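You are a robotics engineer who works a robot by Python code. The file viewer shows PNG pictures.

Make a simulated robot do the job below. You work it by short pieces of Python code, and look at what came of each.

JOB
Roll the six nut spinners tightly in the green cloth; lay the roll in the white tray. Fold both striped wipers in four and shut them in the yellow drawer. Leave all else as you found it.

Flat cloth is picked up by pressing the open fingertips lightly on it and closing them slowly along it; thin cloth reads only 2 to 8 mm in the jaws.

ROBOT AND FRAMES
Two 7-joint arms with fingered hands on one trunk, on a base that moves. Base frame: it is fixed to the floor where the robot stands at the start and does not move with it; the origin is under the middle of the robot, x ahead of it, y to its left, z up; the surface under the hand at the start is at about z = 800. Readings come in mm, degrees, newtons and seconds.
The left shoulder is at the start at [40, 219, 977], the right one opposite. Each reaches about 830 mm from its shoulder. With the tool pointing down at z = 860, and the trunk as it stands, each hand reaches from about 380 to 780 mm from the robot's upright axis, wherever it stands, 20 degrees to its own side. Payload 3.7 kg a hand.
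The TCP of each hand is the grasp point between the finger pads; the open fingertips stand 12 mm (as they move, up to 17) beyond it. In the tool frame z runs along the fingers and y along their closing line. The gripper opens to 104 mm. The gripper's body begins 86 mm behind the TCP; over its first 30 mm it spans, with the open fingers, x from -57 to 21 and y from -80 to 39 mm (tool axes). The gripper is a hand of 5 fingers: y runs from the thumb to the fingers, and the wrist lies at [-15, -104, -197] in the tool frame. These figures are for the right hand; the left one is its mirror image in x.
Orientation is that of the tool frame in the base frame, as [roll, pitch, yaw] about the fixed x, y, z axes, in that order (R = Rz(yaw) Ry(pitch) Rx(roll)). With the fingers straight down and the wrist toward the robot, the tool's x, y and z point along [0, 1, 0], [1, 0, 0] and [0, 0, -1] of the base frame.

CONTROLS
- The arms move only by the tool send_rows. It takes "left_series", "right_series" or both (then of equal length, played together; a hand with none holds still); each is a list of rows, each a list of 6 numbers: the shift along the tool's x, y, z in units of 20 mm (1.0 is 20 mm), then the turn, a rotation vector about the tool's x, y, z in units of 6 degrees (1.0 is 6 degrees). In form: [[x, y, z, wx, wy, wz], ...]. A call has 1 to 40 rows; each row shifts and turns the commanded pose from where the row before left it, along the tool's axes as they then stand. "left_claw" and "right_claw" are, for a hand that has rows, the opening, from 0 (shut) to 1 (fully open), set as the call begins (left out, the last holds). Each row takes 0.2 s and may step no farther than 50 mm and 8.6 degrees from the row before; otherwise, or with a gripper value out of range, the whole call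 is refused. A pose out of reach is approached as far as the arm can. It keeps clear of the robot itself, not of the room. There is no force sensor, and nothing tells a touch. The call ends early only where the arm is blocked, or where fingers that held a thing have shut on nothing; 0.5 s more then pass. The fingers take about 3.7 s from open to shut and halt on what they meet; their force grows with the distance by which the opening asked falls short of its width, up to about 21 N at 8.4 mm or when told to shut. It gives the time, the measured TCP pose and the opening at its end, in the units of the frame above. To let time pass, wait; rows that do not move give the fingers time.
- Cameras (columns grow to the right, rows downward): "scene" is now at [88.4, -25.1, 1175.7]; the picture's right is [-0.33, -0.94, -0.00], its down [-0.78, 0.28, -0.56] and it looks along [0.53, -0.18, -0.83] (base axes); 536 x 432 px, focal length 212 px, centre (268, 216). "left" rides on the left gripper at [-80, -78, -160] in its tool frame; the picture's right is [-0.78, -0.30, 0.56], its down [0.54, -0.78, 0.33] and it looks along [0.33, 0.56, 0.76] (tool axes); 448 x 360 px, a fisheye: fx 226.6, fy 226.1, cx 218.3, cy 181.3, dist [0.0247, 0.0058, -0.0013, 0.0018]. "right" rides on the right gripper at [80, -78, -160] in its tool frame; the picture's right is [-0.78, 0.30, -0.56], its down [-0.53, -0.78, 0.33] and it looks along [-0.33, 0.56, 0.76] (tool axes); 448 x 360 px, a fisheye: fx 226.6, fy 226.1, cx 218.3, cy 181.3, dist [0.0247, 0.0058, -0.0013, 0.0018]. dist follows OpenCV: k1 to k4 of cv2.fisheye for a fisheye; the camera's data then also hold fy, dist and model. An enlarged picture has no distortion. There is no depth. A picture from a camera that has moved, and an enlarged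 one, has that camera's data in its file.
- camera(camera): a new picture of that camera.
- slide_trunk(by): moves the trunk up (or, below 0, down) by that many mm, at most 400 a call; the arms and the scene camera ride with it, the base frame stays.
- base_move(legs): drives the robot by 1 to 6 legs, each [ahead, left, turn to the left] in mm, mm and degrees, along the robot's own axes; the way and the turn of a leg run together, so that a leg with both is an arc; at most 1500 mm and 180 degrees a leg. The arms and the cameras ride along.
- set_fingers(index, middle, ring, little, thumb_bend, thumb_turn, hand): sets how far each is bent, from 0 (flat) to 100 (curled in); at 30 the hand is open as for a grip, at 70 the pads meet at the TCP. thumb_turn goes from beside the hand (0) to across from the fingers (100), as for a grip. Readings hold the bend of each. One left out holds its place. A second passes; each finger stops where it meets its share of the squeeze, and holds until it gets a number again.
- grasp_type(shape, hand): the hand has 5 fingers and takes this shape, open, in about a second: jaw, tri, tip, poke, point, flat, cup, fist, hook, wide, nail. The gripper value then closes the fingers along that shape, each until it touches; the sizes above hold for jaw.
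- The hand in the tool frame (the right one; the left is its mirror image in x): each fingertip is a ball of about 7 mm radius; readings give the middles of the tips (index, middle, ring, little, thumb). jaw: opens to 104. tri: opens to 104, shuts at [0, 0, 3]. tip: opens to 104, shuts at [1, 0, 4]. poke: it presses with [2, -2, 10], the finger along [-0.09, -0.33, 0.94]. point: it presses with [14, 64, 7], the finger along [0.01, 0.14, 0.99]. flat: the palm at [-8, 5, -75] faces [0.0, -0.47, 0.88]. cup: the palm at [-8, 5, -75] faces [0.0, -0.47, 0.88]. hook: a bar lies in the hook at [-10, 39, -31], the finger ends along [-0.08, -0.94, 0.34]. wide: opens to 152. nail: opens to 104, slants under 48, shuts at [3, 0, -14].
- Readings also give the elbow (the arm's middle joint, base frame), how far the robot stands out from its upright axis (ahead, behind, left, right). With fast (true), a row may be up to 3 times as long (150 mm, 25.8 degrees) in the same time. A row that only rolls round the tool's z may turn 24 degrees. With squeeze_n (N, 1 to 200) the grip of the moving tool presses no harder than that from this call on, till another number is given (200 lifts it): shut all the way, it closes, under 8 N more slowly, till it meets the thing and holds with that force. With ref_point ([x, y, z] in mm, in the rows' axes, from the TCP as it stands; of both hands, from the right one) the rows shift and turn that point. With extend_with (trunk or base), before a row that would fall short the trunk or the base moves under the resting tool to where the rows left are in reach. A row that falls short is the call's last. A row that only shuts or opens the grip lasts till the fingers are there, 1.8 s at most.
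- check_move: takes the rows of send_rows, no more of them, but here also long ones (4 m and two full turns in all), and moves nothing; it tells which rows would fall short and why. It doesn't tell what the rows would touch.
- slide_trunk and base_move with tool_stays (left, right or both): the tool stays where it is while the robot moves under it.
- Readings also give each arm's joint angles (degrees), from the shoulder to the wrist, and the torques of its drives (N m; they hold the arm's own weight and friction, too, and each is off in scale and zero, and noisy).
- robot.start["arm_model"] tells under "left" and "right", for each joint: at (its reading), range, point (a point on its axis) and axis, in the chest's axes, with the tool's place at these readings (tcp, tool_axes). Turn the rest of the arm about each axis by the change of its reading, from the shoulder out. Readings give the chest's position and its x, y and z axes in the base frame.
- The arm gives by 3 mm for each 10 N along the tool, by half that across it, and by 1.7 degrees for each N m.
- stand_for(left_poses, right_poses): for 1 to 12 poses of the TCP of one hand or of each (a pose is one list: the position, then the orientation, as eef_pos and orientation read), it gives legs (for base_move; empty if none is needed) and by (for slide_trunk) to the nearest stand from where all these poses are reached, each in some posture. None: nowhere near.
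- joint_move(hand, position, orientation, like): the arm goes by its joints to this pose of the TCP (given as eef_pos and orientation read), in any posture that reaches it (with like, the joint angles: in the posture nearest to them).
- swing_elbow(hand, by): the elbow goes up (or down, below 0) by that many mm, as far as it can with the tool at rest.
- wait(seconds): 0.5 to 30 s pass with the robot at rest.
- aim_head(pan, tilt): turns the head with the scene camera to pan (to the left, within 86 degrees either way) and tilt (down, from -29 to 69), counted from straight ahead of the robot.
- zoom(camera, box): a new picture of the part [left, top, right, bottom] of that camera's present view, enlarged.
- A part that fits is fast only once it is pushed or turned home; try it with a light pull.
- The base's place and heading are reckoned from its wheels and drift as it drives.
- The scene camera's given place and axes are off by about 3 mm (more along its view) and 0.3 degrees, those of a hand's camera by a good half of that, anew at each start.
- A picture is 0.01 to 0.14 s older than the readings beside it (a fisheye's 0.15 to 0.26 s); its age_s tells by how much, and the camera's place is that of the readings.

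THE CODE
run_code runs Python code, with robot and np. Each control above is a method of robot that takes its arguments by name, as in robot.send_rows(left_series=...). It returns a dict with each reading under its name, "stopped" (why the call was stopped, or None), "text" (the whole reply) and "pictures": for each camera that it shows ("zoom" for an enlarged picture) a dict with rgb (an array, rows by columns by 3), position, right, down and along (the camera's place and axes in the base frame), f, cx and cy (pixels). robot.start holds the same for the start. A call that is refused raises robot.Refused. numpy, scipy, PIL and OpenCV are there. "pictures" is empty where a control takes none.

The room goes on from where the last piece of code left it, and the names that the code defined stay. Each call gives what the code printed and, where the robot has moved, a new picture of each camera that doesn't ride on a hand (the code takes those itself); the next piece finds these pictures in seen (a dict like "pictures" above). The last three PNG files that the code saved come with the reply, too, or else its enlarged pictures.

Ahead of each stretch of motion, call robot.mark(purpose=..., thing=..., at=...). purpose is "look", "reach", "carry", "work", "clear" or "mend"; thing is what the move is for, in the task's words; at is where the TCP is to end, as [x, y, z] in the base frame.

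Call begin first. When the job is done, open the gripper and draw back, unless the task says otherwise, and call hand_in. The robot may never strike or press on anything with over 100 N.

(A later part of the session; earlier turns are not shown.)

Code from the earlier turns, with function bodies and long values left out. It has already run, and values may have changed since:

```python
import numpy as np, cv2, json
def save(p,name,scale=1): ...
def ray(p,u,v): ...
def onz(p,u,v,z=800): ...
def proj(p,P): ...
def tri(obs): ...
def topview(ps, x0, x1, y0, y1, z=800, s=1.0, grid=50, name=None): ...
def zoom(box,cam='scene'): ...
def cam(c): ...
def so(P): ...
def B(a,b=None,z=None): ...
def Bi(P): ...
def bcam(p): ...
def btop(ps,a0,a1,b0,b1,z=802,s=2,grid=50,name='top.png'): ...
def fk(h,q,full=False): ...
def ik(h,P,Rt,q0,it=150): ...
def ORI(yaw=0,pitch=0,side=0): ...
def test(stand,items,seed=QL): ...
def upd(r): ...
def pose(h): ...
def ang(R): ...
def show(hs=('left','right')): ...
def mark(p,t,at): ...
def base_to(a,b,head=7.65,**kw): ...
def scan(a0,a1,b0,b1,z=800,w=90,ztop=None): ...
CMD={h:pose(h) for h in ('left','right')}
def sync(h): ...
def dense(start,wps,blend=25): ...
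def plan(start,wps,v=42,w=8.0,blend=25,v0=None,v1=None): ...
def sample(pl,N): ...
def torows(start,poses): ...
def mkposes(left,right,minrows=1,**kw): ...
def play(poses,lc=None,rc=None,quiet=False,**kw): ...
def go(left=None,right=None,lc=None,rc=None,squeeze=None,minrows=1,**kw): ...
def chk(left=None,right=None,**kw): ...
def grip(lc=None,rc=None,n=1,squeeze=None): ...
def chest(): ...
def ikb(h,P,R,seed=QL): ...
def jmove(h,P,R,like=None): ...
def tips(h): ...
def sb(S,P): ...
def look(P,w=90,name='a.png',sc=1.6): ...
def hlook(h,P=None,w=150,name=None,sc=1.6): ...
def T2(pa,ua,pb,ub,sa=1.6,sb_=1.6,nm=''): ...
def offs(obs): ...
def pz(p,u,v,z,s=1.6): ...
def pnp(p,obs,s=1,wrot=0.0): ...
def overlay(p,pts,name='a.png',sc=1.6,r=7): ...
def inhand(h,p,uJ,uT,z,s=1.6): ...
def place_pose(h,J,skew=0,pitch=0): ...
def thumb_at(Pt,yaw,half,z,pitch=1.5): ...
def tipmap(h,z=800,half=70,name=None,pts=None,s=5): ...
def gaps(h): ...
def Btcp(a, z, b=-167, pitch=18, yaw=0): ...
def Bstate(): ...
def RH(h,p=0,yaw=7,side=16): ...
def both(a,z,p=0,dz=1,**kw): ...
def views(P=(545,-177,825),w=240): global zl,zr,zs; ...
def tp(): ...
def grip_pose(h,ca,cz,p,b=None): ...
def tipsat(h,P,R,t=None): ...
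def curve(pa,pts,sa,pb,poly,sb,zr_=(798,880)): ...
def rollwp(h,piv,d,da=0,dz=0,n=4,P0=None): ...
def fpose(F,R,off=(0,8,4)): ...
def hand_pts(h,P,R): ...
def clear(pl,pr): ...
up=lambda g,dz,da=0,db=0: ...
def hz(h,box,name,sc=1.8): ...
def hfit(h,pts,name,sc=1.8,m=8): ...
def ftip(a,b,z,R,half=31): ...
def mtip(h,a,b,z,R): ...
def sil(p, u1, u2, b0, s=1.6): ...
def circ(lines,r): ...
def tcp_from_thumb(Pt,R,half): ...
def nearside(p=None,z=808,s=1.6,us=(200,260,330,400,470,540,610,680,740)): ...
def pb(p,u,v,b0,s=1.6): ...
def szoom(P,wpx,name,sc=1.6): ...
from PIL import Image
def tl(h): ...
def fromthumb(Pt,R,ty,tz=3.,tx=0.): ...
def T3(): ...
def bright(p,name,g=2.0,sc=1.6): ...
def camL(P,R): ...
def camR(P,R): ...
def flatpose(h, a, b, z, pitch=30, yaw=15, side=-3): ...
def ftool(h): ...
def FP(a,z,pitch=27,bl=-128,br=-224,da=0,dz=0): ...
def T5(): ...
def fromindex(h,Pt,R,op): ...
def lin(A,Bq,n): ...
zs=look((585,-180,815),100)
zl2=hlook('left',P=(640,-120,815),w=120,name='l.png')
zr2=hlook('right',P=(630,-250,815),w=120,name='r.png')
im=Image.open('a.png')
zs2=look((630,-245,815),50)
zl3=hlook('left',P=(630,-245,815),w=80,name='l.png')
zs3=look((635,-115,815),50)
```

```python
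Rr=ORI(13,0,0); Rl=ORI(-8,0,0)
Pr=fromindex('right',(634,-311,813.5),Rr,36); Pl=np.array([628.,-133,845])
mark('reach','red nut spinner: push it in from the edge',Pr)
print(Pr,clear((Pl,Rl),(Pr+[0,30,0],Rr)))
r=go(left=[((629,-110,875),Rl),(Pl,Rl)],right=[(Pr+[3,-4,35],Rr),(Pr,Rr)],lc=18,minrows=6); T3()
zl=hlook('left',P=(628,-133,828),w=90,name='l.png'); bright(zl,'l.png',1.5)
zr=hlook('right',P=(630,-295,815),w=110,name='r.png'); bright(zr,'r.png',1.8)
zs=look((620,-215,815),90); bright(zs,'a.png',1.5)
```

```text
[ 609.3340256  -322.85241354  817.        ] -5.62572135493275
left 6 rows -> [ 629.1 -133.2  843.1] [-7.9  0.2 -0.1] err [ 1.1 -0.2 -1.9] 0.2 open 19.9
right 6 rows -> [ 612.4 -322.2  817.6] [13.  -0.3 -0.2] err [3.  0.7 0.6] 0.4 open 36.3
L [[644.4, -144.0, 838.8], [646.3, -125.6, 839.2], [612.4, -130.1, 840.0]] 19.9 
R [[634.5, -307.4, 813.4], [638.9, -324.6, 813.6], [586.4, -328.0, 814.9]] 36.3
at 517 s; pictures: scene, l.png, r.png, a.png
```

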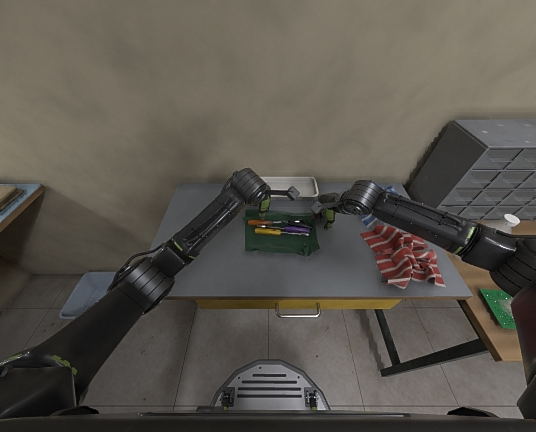

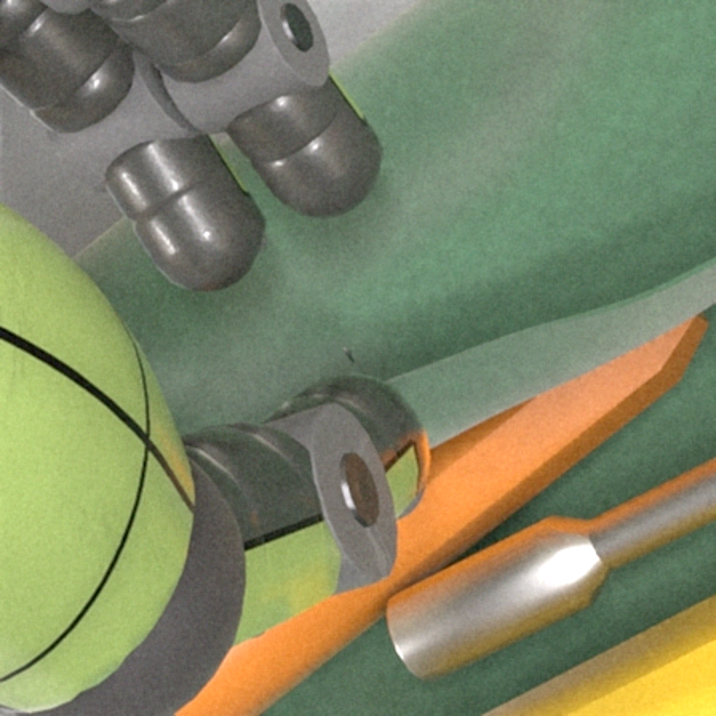

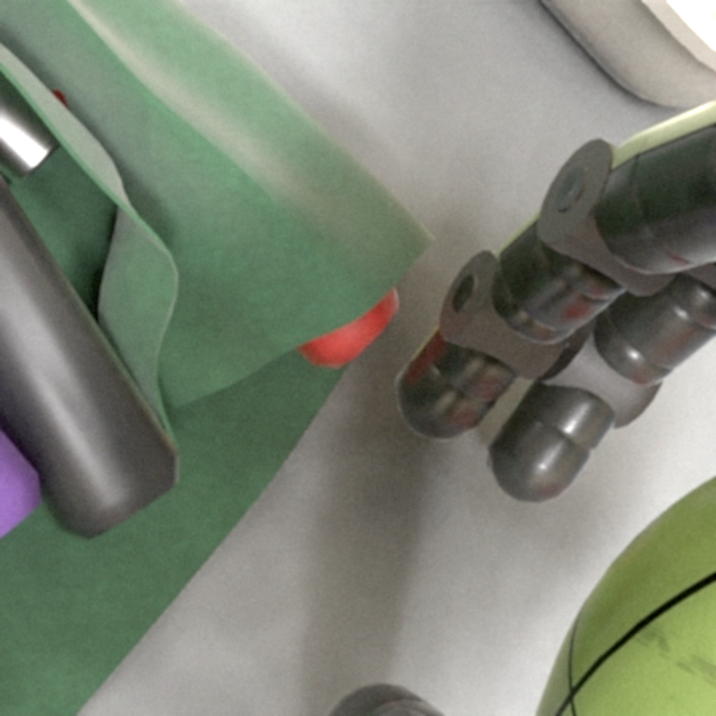

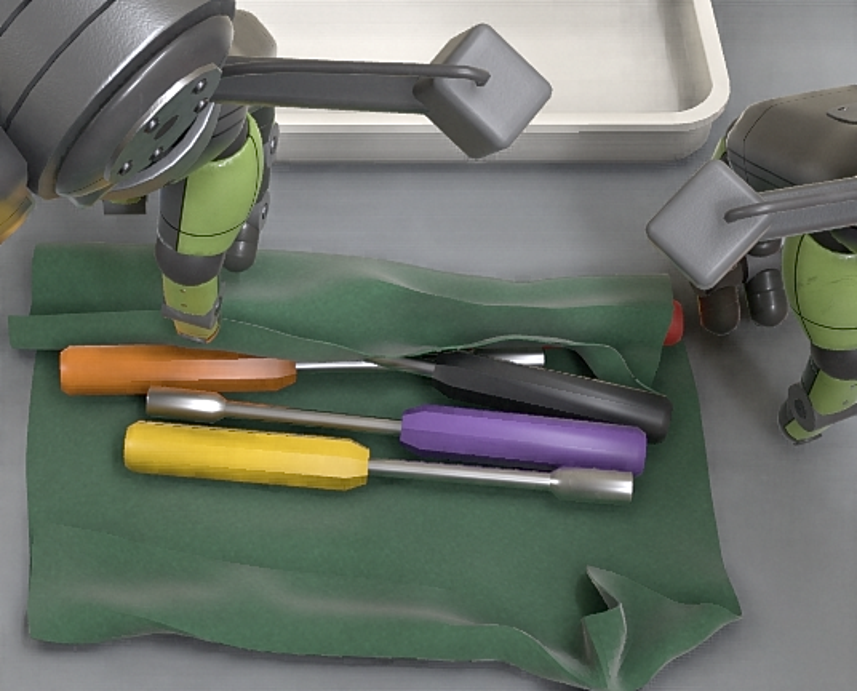

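```python
Rl=ORI(-8,0,-5); Pl=np.array([627.5,-133,831.5]); Pr2=CMD['right'][0]+[1,23,0]
print(clear((Pl,Rl),(Pr2,Rr)))
mark('work','red nut spinner: push it in from the edge',Pr2)
r=go(left=[(Pl,Rl)],right=[(Pr2,Rr)],minrows=5); T3()
zl=hlook('left',P=(628,-133,828),w=90,name='l.png'); bright(zl,'l.png',1.5)
zr=hlook('right',P=(630,-275,815),w=110,name='r.png'); bright(zr,'r.png',1.8)
zs=look((620,-215,815),90); bright(zs,'a.png',1.5)
```

```text
7.425492933875837
left 5 rows -> [ 628.4 -132.7  829.7] [-7.9  0.1 -4.9] err [ 0.9  0.3 -1.8] 0.2 open 19.9
right 5 rows -> [ 613.  -298.6  818.3] [13.  -0.3 -0.2] err [2.7 1.3 1.3] 0.4 open 36.3
L [[643.7, -143.8, 826.1], [645.6, -125.5, 825.0], [611.8, -129.9, 826.6]] 19.9 
R [[635.1, -283.8, 814.1], [639.5, -301.0, 814.3], [587.0, -304.4, 815.6]] 36.3
at 519 s; pictures: scene, l.png, r.png, a.png
```

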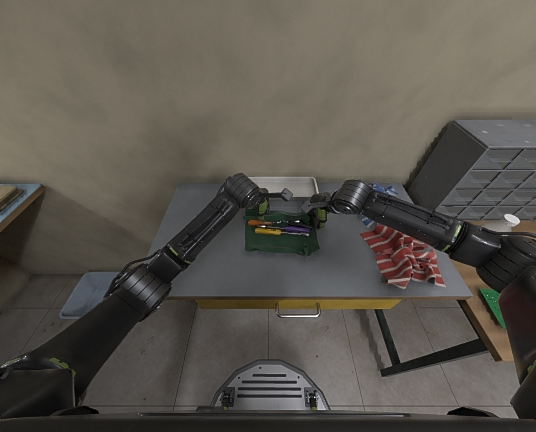

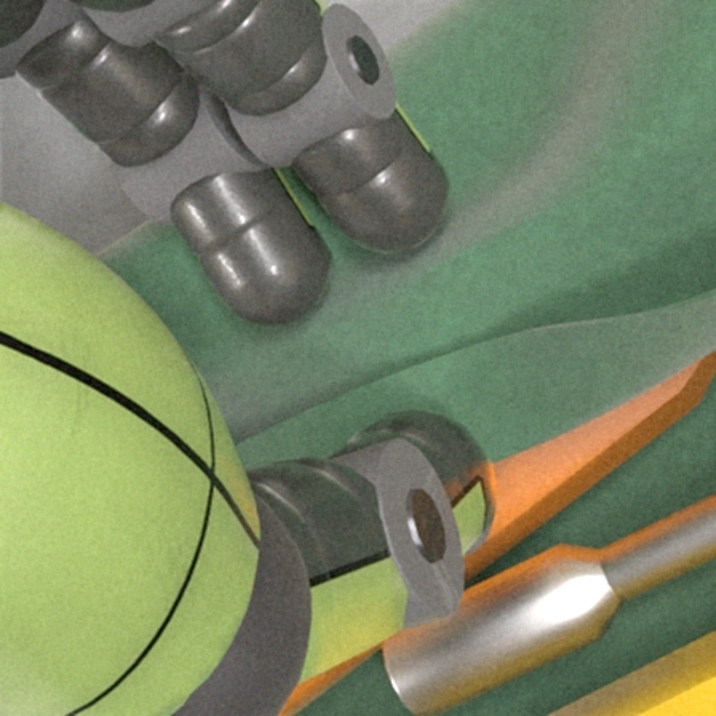

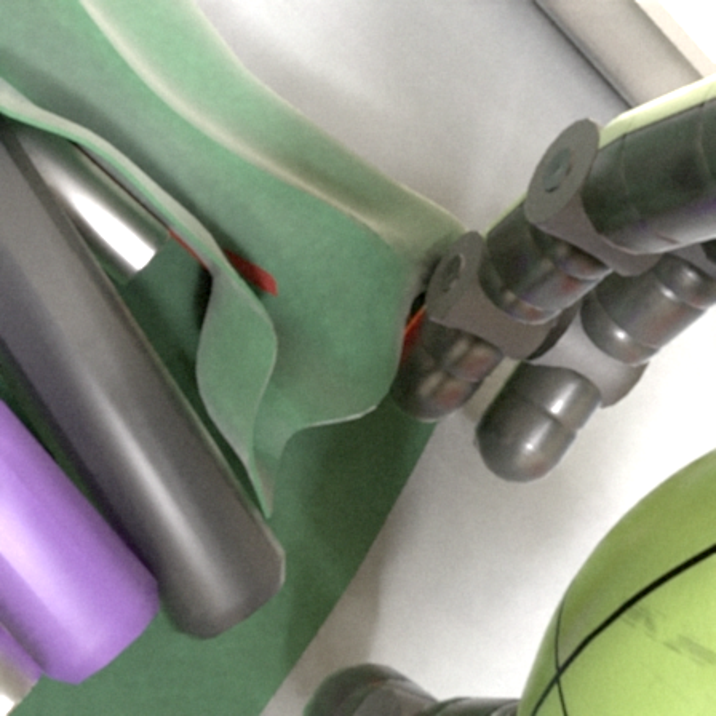

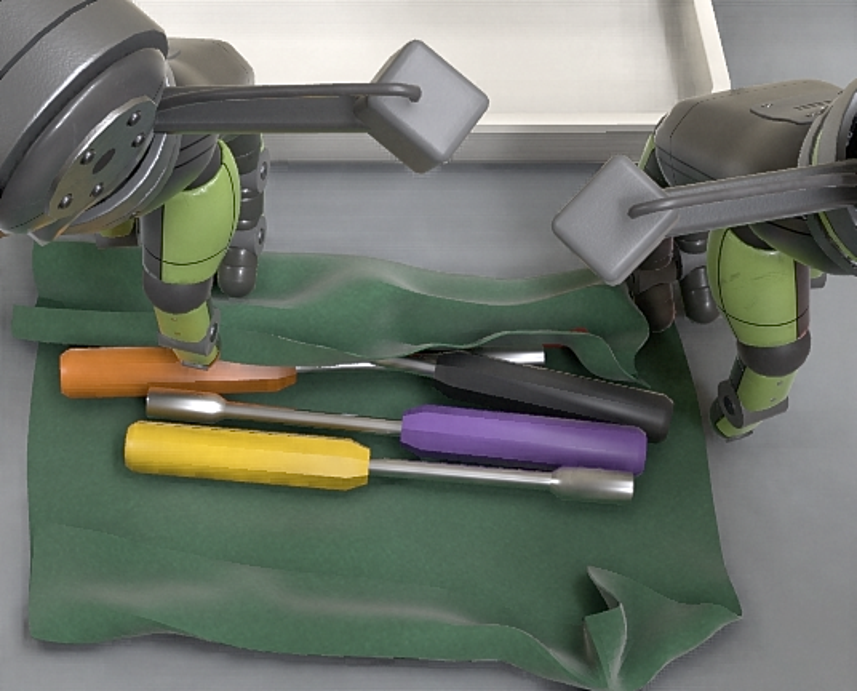

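```python
mark('work','green cloth: pinch the far edge',(628,-133,827))
Rl2=ORI(-8,-7,-4)
PR=CMD['right'][0]
r=go(left=[((627.5,-133,829),Rl2)],right=[(PR+[0,-12,3],Rr)],minrows=2); T3()
r=go(left=[((627,-133,827.5),ORI(-8,-3,-4))],right=[((615,-312,860),ORI(13,5,5))],lc=0,squeeze=18,minrows=6); print(gaps('left')); T3()
r=go(left=[((632,-134,850),ORI(-8,0,-6))],minrows=3); print(gaps('left')); T3()
zl=hlook('left',P=(628,-150,835),w=140,name='l.png'); bright(zl,'l.png',1.5)
zr=hlook('right',P=(625,-215,825),w=170,name='r.png'); bright(zr,'r.png',1.8)
zs=look((620,-190,820),90); bright(zs,'a.png',1.5)
```

```text
left 2 rows -> [ 627.9 -132.6  828.1] [-7.9 -7.1 -4.1] err [ 0.4  0.4 -0.9] 0.2 open 19.1
right 2 rows -> [ 613.1 -310.1  821.2] [13.  -0.3 -0.1] err [2.7 1.8 1.2] 0.3 open 36.3
L [[642.7, -143.5, 822.3], [644.6, -127.1, 821.1], [610.4, -130.0, 827.0]] 19.1 
R [[635.2, -295.3, 817.1], [639.6, -312.5, 817.2], [587.1, -315.9, 818.5]] 36.3
left 6 rows -> [ 627.1 -133.4  825.3] [-8.  -3.1 -4. ] err [ 0.1 -0.4 -2.2] 0.1 open 0.0
right 6 rows -> [ 617.9 -311.1  861.1] [12.8  4.6  4.7] err [2.9 0.9 1.1] 0.6 open 36.3
(array([11.6, 10.9]), [[-9.5, -1.1, 2.9], [9.5, 7.4, 3.9], [2.0, -0.3, 1.9]])
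L [[624.6, -142.8, 823.1], [635.5, -125.2, 820.4], [627.0, -131.5, 823.3]] 0.0 
R [[640.2, -296.1, 859.9], [644.6, -313.2, 858.6], [592.1, -316.5, 856.2]] 36.3
left 3 rows -> [ 632.  -134.   848.1] [-7.9  0.2 -6.2] err [-0.  -0.  -1.9] 0.3 open 0.0
(array([11. ,  9.7]), [[-8.1, -2.6, 1.4], [8.8, 7.5, 3.4], [2.5, 0.3, 1.9]])
L [[628.3, -141.8, 847.6], [640.6, -126.8, 843.8], [632.6, -131.8, 845.9]] 0.0 
R [[639.9, -296.1, 859.9], [644.3, -313.2, 858.6], [591.8, -316.5, 856.2]] 36.3
at 523 s; pictures: scene, l.png, r.png, a.png
```

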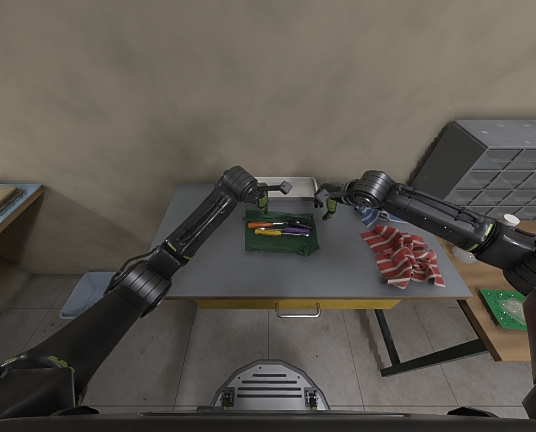

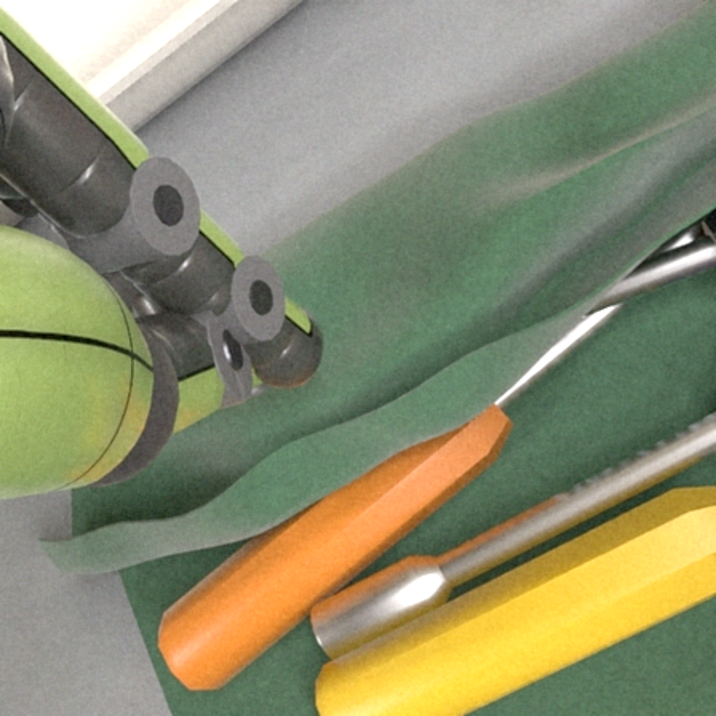

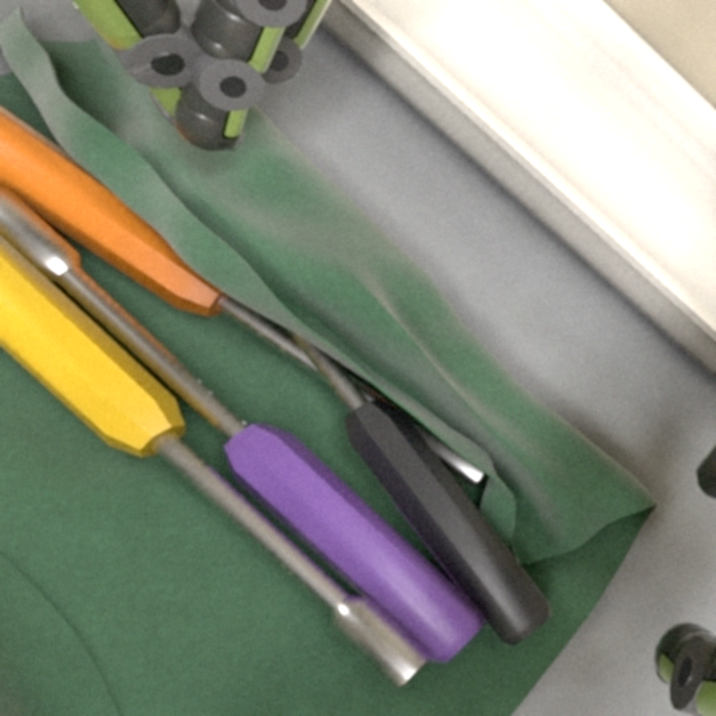

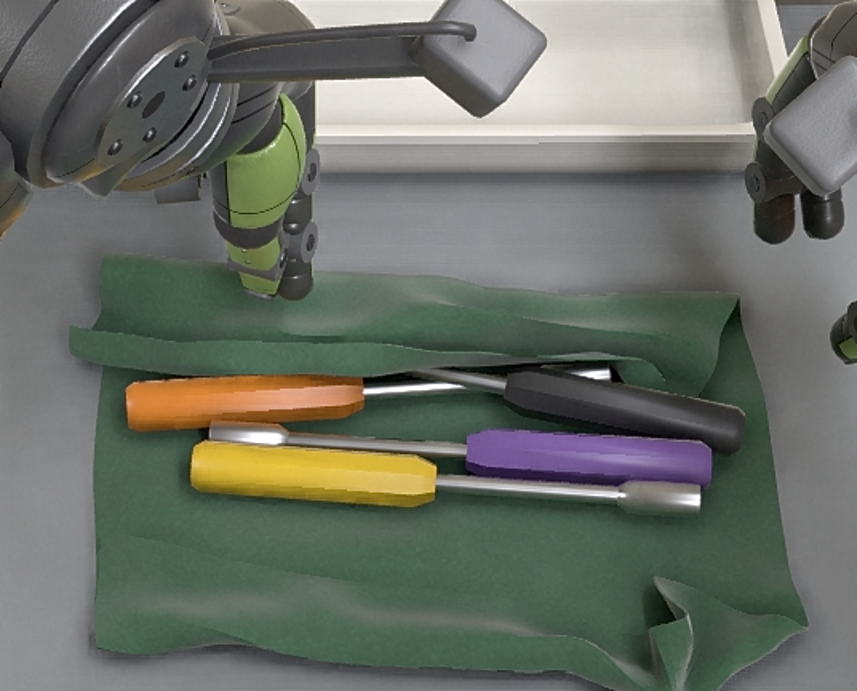

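```python
def corr(pa,ua,pb,pts,nm=''):
    "best match of pixel ua in pa with a polyline pts in pb"
    best=None
    for (p,q) in zip(pts[:-1],pts[1:]):
        for t in np.linspace(0,1,21):
            u=np.array(p)*(1-t)+np.array(q)*t
            X,e=tri([(pa,ua[0]/1.6,ua[1]/1.6),(pb,u[0]/1.6,u[1]/1.6)])
            if best is None or e[0]<best[1]: best=(Bi(X),e[0],u)
    print(nm,best[0].round(1),round(best[1],1),best[2].round())
es=[(70,327),(120,336),(170,342),(260,343),(330,348),(420,352),(520,355),(620,357),(660,368)]
for u in [(42,540),(170,517),(285,445),(400,405),(480,355)]: corr(zl,u,zs,es,'edge')
for nm,uv,z in [('orange L',(128,405),811),('orange neck',(362,392),811),('yellow L',(192,466),811),('yellow neck',(435,481),811),('purple neck',(468,452),811),('purple end',(711,465),811),('black neck',(506,388),814),('black end',(743,428),811),('osock',(610,375),808),('fold L',(200,373),808),('fold',(300,375),808)]:
    print(nm,pz(zs,*uv,z).round())
zr2=hlook('right',P=(622,-262,815),w=80,name='r.png'); bright(zr2,'r.png',1.8)
zs2=look((625,-255,815),45); bright(zs2,'a.png',1.6)
zl2=hlook('left',P=(622,-260,815),w=80,name='l.png'); bright(zl2,'l.png',1.5)
```

```text
edge [642.6 -60.6 808. ] 0.1 [ 72. 327.]
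edge [624.7 -97.6 820.3] 0.0 [170. 342.]
edge [ 622.1 -127.6  823.1] 0.3 [256. 343.]
edge [ 613.  -152.5  830.7] 0.1 [326. 348.]
edge [ 612.7 -169.4  829.8] 0.0 [375. 350.]
orange L [604. -83. 811.]
orange neck [ 609. -165.  811.]
yellow L [ 577. -107.  811.]
yellow neck [ 570. -189.  811.]
purple neck [ 583. -201.  811.]
purple end [ 577. -283.  811.]
black neck [ 609. -215.  814.]
black end [ 593. -297.  811.]
osock [ 620. -254.  808.]
fold L [ 621. -108.  808.]
fold [ 620. -143.  808.]
at 523 s; pictures: r.png, a.png, l.png
```

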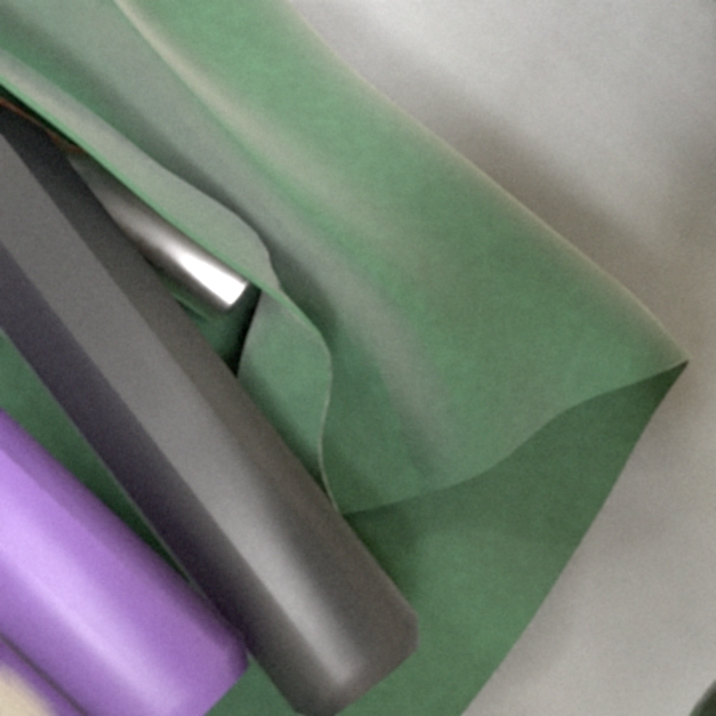

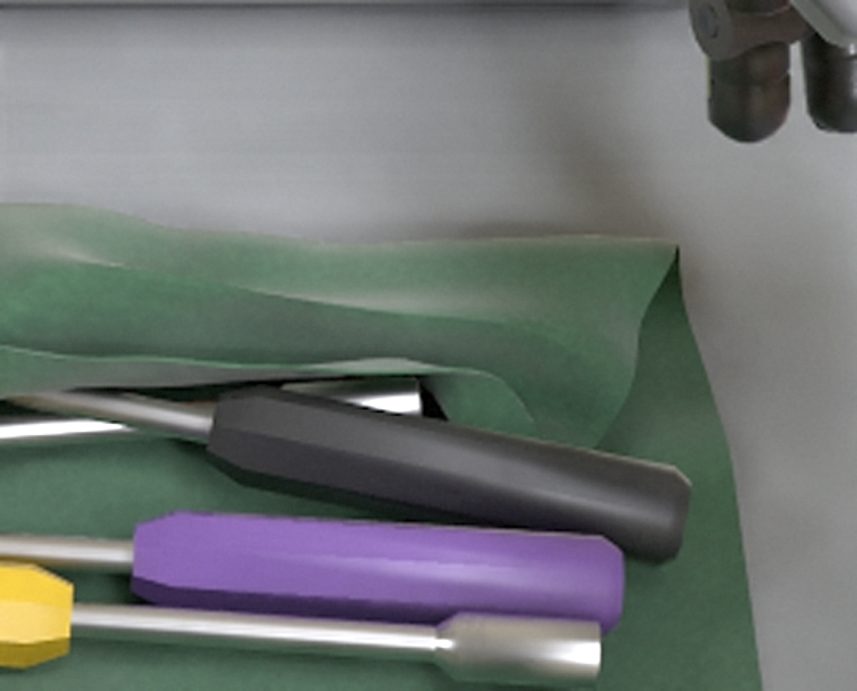

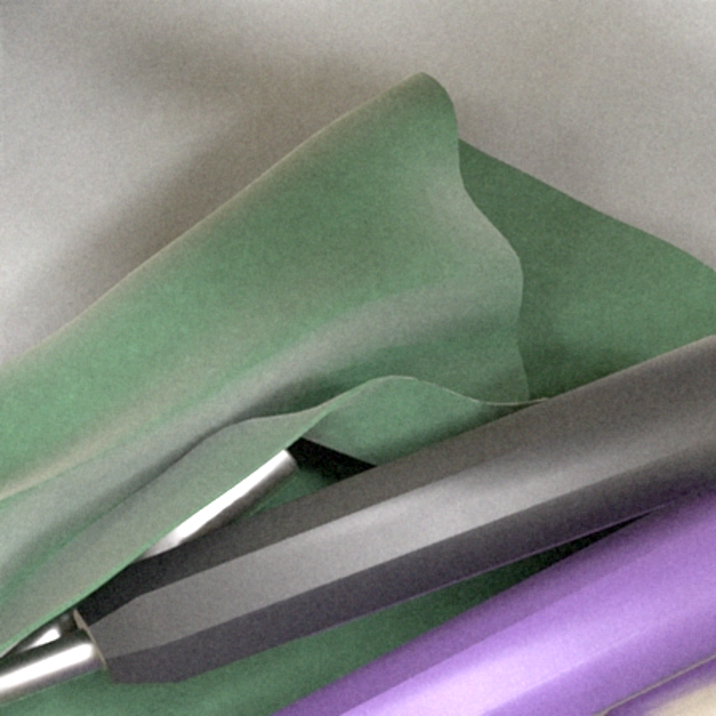

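```python
Rl=ORI(-5,10,-3); Pl=np.array([612.5,-175,828.5])
mark('mend','green cloth: pinch the far edge',Pl)
print(clear((Pl,Rl),CMD['right']), clear((Pl,Rl),(np.array([615,-325,868.]),ORI(13,5,12))))
r=go(left=[((614,-168,855),Rl)],right=[((615,-325,868),ORI(13,5,12))],lc=24,minrows=5)
r=go(left=[(Pl,Rl)],minrows=3); T3()
zl=hlook('left',P=(614,-175,825),w=100,name='l.png'); bright(zl,'l.png',1.5)
zr=hlook('right',P=(614,-180,825),w=90,name='r.png'); bright(zr,'r.png',1.8)
zs=look((615,-180,820),60); bright(zs,'a.png',1.5)
```

```text
-0.2771898403632065 33.578517063279435
left 5 rows -> [ 613.7 -167.8  853.3] [-4.8 10.1 -3.4] err [-0.3  0.2 -1.7] 0.4 open 22.2
right 5 rows -> [ 618.6 -324.3  869.5] [12.9  4.8 11.9] err [3.6 0.7 1.5] 0.2 open 36.3
left 3 rows -> [ 612.8 -175.5  825.7] [-4.9 10.  -3.4] err [ 0.3 -0.5 -2.8] 0.4 open 22.2
L [[631.0, -186.3, 824.9], [632.9, -169.7, 824.2], [594.1, -174.7, 818.6]] 22.2 
R [[640.7, -308.9, 869.4], [645.3, -325.6, 865.9], [592.9, -329.4, 864.4]] 36.3
at 525 s; pictures: scene, l.png, r.png, a.png
```

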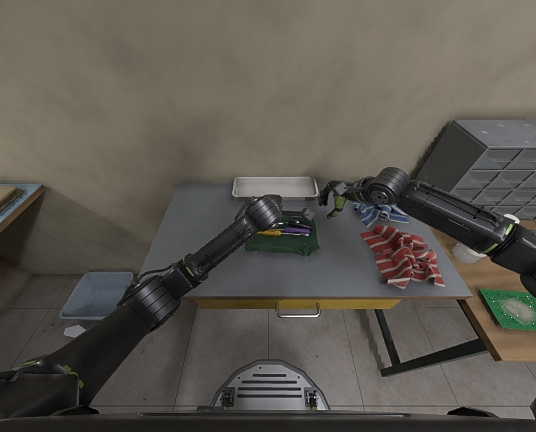

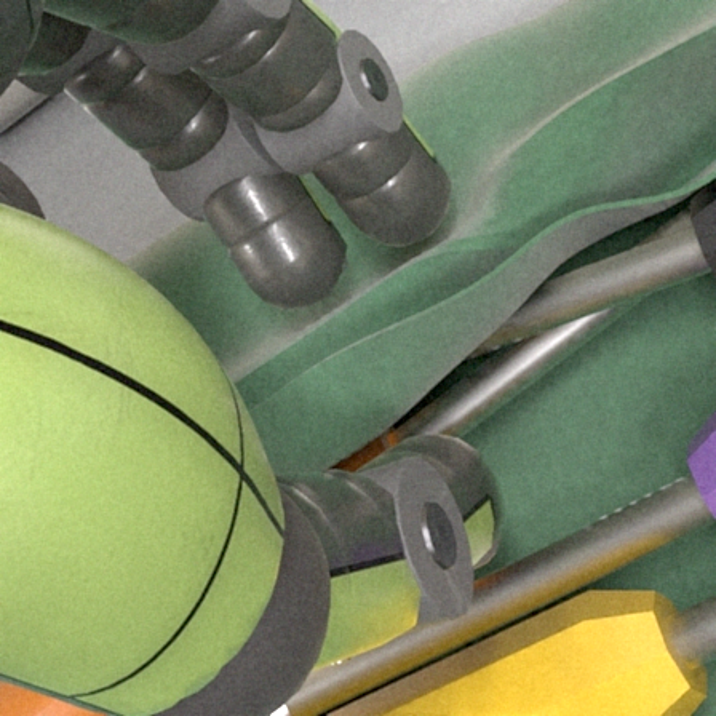

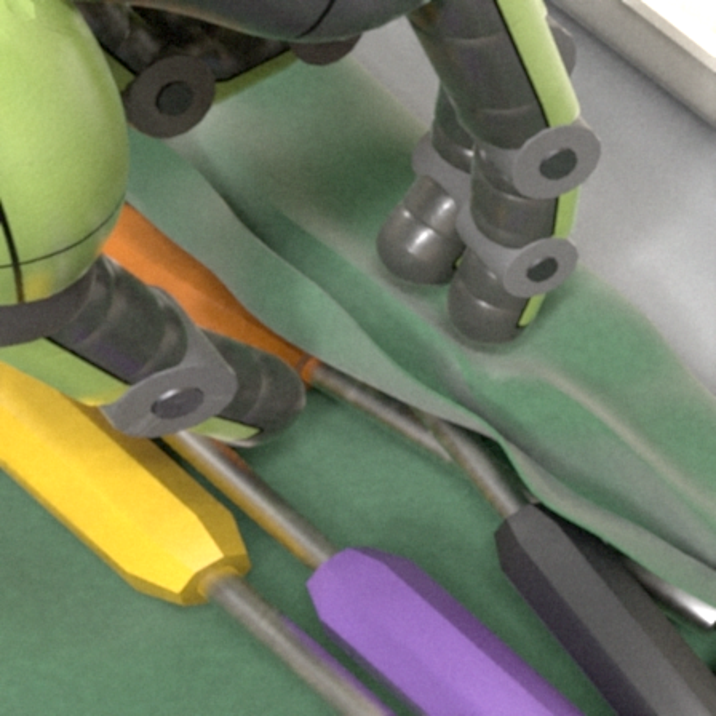

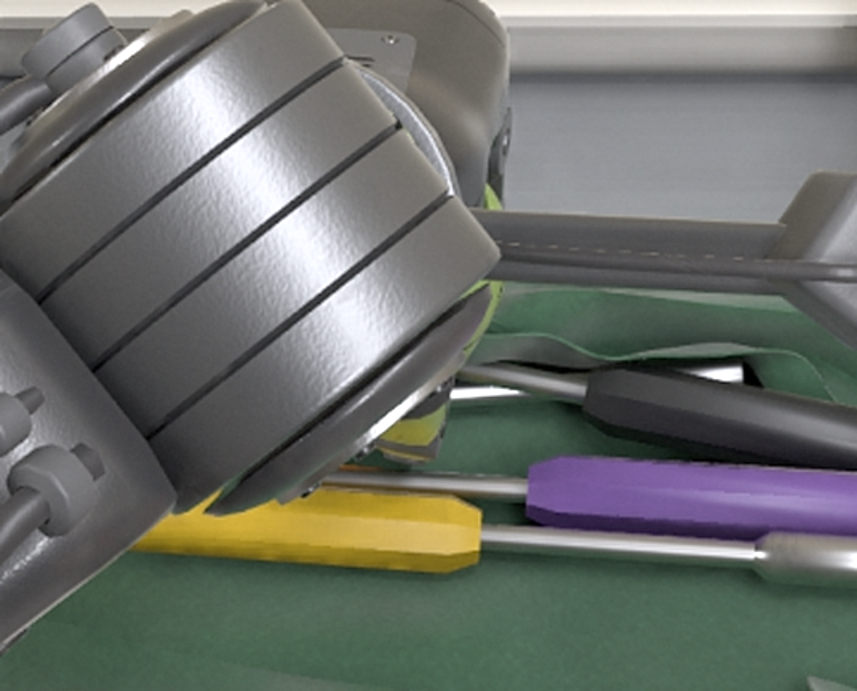

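```python
r=go(left=[((616,-175,826.5),ORI(-5,10,-3))],lc=0,squeeze=18,minrows=6); print(gaps('left')); T3()
r=go(left=[((622,-173,853),ORI(-8,5,-8))],minrows=3); print(gaps('left')); T3()
zl=hlook('left',P=(622,-190,835),w=150,name='l.png'); bright(zl,'l.png',1.5)
zr=hlook('right',P=(620,-215,830),w=150,name='r.png'); bright(zr,'r.png',1.8)
zs=look((620,-190,820),90); bright(zs,'a.png',1.5)
```

```text
left 6 rows -> [ 616.3 -174.5  825.9] [-4.9 10.1 -3. ] err [ 0.3  0.5 -0.6] 0.1 open 0.0
(array([13.6, 14.3]), [[-10.0, -1.3, 4.4], [10.1, 2.6, 4.3], [1.4, -8.7, 3.9]])
L [[614.8, -184.6, 821.9], [620.5, -165.0, 821.6], [608.5, -172.6, 820.5]] 0.0 
R [[640.7, -308.8, 869.4], [645.2, -325.5, 865.9], [592.8, -329.3, 864.4]] 36.3
left 3 rows -> [ 622.9 -172.9  850.8] [-8.   5.  -7.9] err [ 0.9  0.1 -2.2] 0.1 open 0.0
(array([12.4, 12.6]), [[-10.0, -1.3, 4.4], [10.9, 1.5, 3.9], [1.2, -6.6, 3.5]])
L [[620.4, -183.1, 847.7], [626.3, -163.0, 845.6], [616.8, -171.3, 846.6]] 0.0 
R [[640.8, -308.7, 869.4], [645.3, -325.4, 865.9], [592.9, -329.2, 864.4]] 36.3
at 529 s; pictures: scene, l.png, r.png, a.png
```

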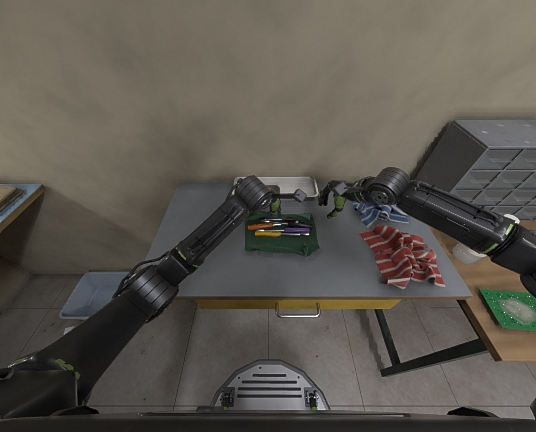

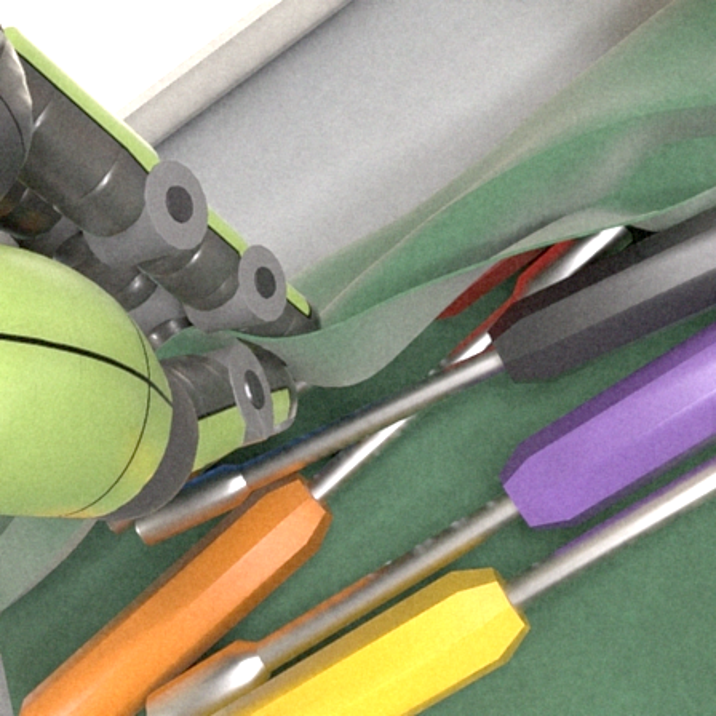

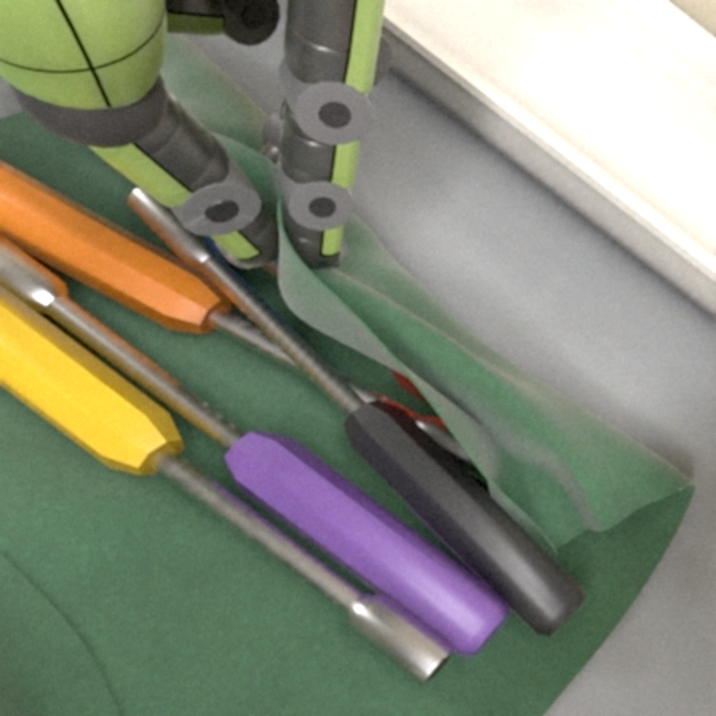

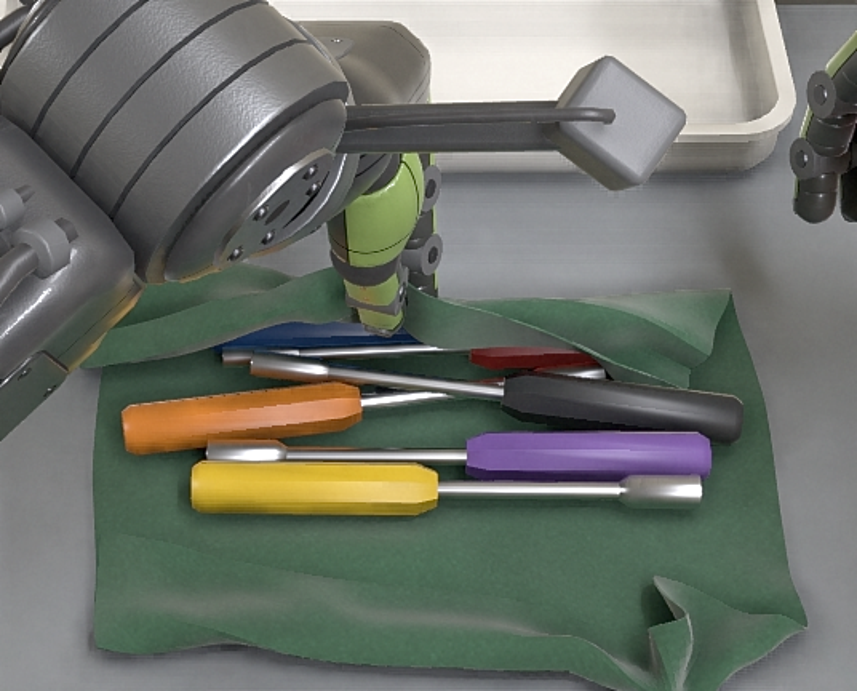

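```python
mark('mend','green cloth: open the far flap',(678,-170,887))
r=go(left=[((648,-172,877),ORI(-10,2,-12)),((678,-170,887),ORI(-12,0,-16))],right=[((660,-310,895),ORI(13,0,14))],minrows=6); print(gaps('left')); T3()
zl=hlook('left',P=(660,-215,850),w=170,name='l.png'); bright(zl,'l.png',1.5)
zr=hlook('right',P=(660,-225,850),w=150,name='r.png'); bright(zr,'r.png',1.8)
zs=look((650,-190,835),90); bright(zs,'a.png',1.5)
```

```text
left 6 rows -> [ 678.4 -170.1  886.3] [-11.9   0.2 -16.4] err [ 0.4 -0.1 -0.7] 0.5 open 0.0
right 6 rows -> [ 663.3 -308.2  896.7] [13.  -0.1 13.8] err [3.3 1.8 1.7] 0.2 open 36.3
(array([12.9, 12.6]), [[-10.0, -0.2, 3.2], [10.9, 1.5, 3.9], [1.2, -6.6, 3.5]])
L [[676.0, -180.4, 886.1], [681.8, -161.3, 879.5], [672.0, -168.6, 882.6]] 0.0 
R [[685.3, -292.8, 895.0], [689.5, -309.5, 890.9], [637.2, -313.4, 894.1]] 36.3
at 531 s; pictures: scene, l.png, r.png, a.png
```

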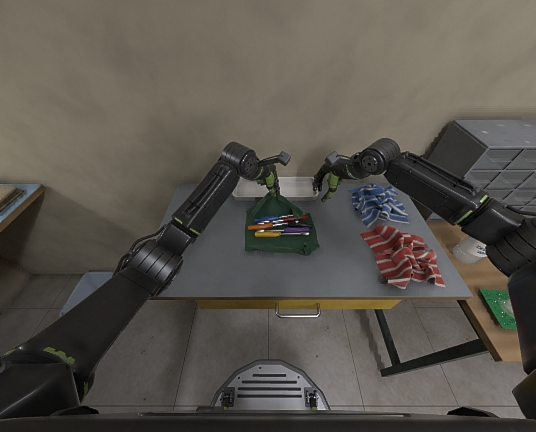

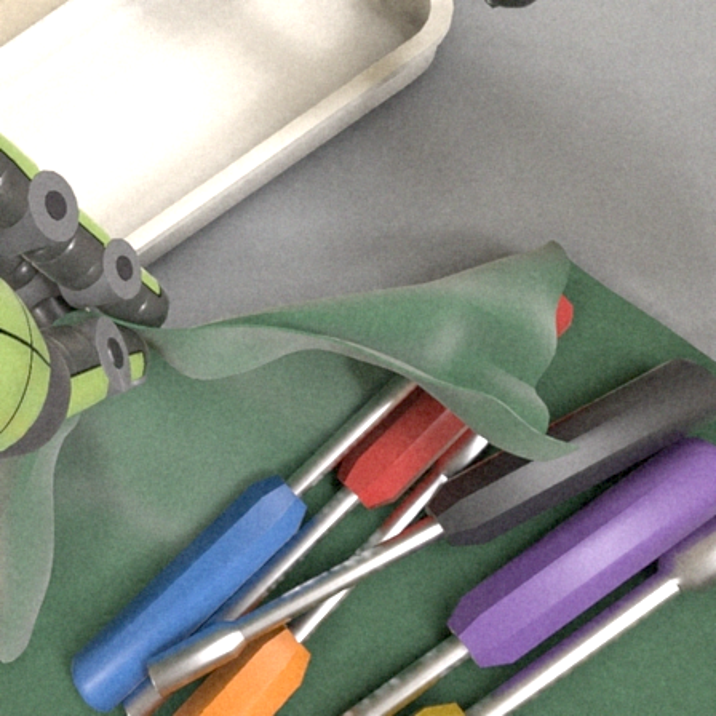

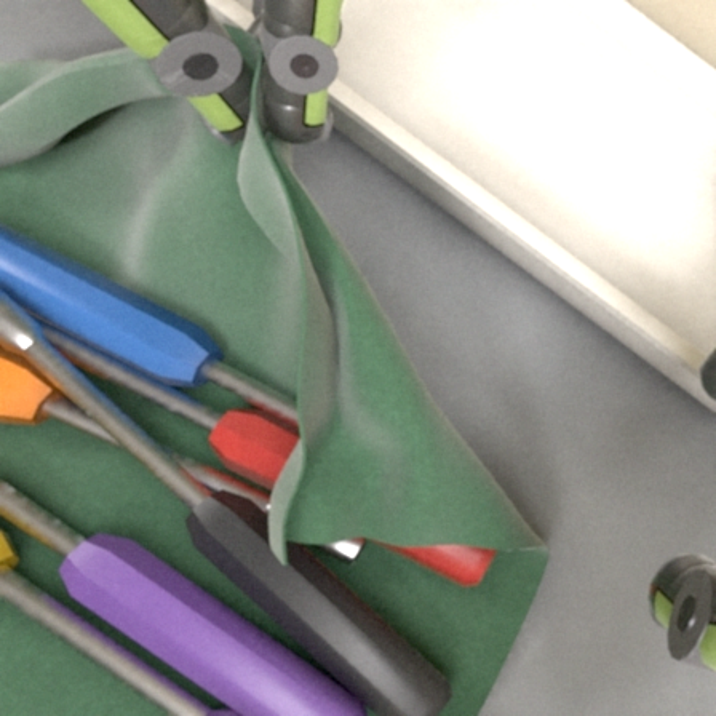

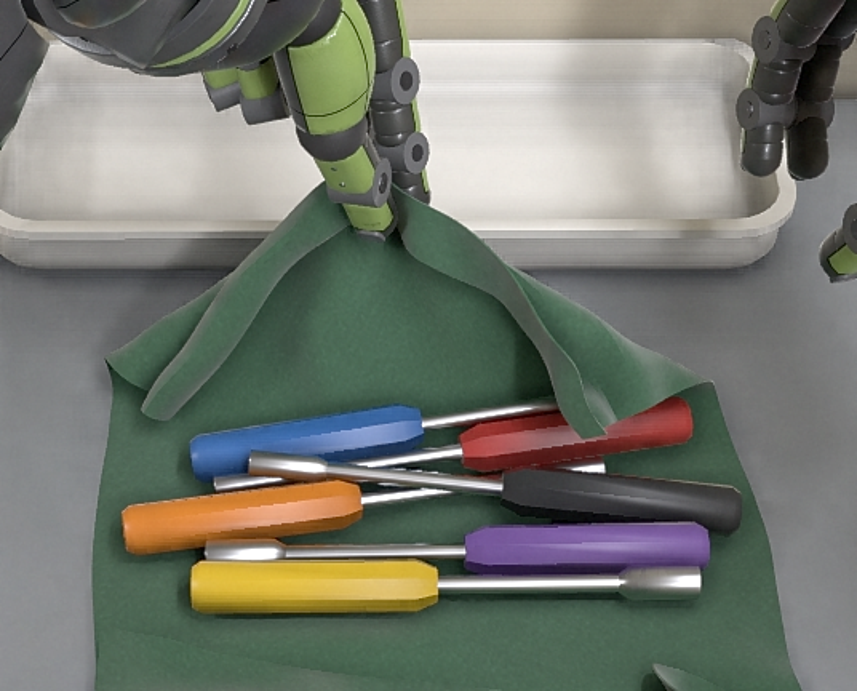

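```python
T2(zl,(577,447),zs,(603,436),nm='corner L-S'); T2(zl,(577,447),zr,(285,562),nm='corner L-R')
T2(zl,(555,243),zs,(712,382),nm='bight R L-S'); T2(zl,(555,243),zr,(546,548),nm='bight R L-R')
T2(zl,(548,425),zs,(612,420),nm='hem fold at right edge')
es=[(395,190),(440,213),(480,240),(520,285),(545,330),(578,365),(585,400),(603,436)]
for u in [(170,330),(230,322),(300,335),(380,353),(430,375),(480,395),(530,428)]: corr(zl,u,zs,es,'edge')
T2(zl,(8,660),zs,(155,419),nm='left corner')
for nm,uv,z in [('blue L',(192,457),811),('blue neck',(421,425),811),('red neck',(463,449),811),('red end',(690,420),811),('black end',(740,508),811),('yellow L',(192,586),811),('ysock',(700,582),808),('bightL',(107,360),806)]: print(nm,pz(zs,*uv,z).round())
```

```text
corner L-S [ 601.9 -245.8  847.4] [0.6 0.6]
corner L-R [ 602.  -241.6  864.8] [0.6 0.6]
bight R L-S [ 646.4 -290.5  825.2] [0.4 0.4]
bight R L-R [ 642.9 -282.5  842.4] [0.3 0.3]
hem fold at right edge [ 609.2 -247.3  846.3] [1.8 1.8]
edge [ 662.6 -184.2  897. ] 0.0 [420. 203.]
edge [ 658.2 -196.4  891.4] 0.0 [456. 224.]
edge [ 647.5 -207.4  888.8] 0.1 [490. 251.]
edge [ 637.8 -220.8  875.2] 0.0 [529. 301.]
edge [ 629.3 -227.8  867.2] 0.1 [550. 335.]
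edge [ 619.9 -233.1  867.8] 0.1 [568. 354.]
edge [ 609.7 -238.4  859.1] 0.0 [584. 395.]
left corner [640.7 -90.1 813.2] [1.3 1.3]
blue L [ 624. -105.  811.]
blue neck [ 639. -187.  811.]
red neck [ 627. -202.  811.]
red end [ 641. -284.  811.]
black end [ 600. -297.  811.]
yellow L [ 567. -107.  811.]
ysock [ 570. -279.  808.]
bightL [676. -71. 806.]
at 531 s; pictures: none, as the robot has not moved
```

```python
Rr=ORI(-5,33,8); Pr=np.array([615,-231,854.])
pre=Pr-35*Rr[:,2]+[0,-12,8]
print(clear(CMD['left'],(Pr,Rr)),clear(CMD['left'],(pre,Rr)))
mid=(np.array([610,-285,897.]),ORI(5,18,12)); print(clear(CMD['left'],mid))
r=chk(right=[mid,(pre,Rr),(Pr,Rr)])
```

```text
54.22713125653313 50.414248394800055
81.57417999880406
6 rows: every row is in reach
right fingertips at the last pose, as now bent (base frame): [[665.0, -135.0, 866.0], [667.0, -153.0, 864.0], [611.0, -179.0, 894.0], [608.0, -191.0, 898.0], [623.0, -146.0, 838.0]]
at 531 s; pictures: scene
```

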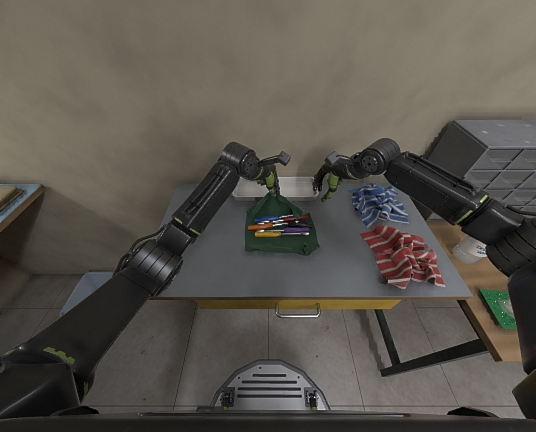

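```python
mark('reach','green cloth: right far corner',Pr)
r=go(right=[mid,(pre,Rr),(Pr,Rr)],rc=50,minrows=9); T3()
zl=hlook('left',P=(620,-235,850),w=130,name='l.png'); bright(zl,'l.png',1.5)
zr=hlook('right',P=(618,-230,852),w=130,name='r.png'); bright(zr,'r.png',1.8)
zs=look((630,-200,835),90); bright(zs,'a.png',1.5)
```

```text
right 9 rows -> [ 618.4 -229.8  854.8] [-5.1 32.9  7.7] err [3.4 1.2 0.8] 0.3 open 48.4
L [[676.0, -179.7, 885.2], [681.8, -160.7, 878.7], [672.0, -168.0, 881.8]] 0.0 
R [[647.1, -221.7, 869.3], [648.3, -241.4, 868.5], [592.6, -226.9, 833.9]] 48.4
at 534 s; pictures: scene, l.png, r.png, a.png
```

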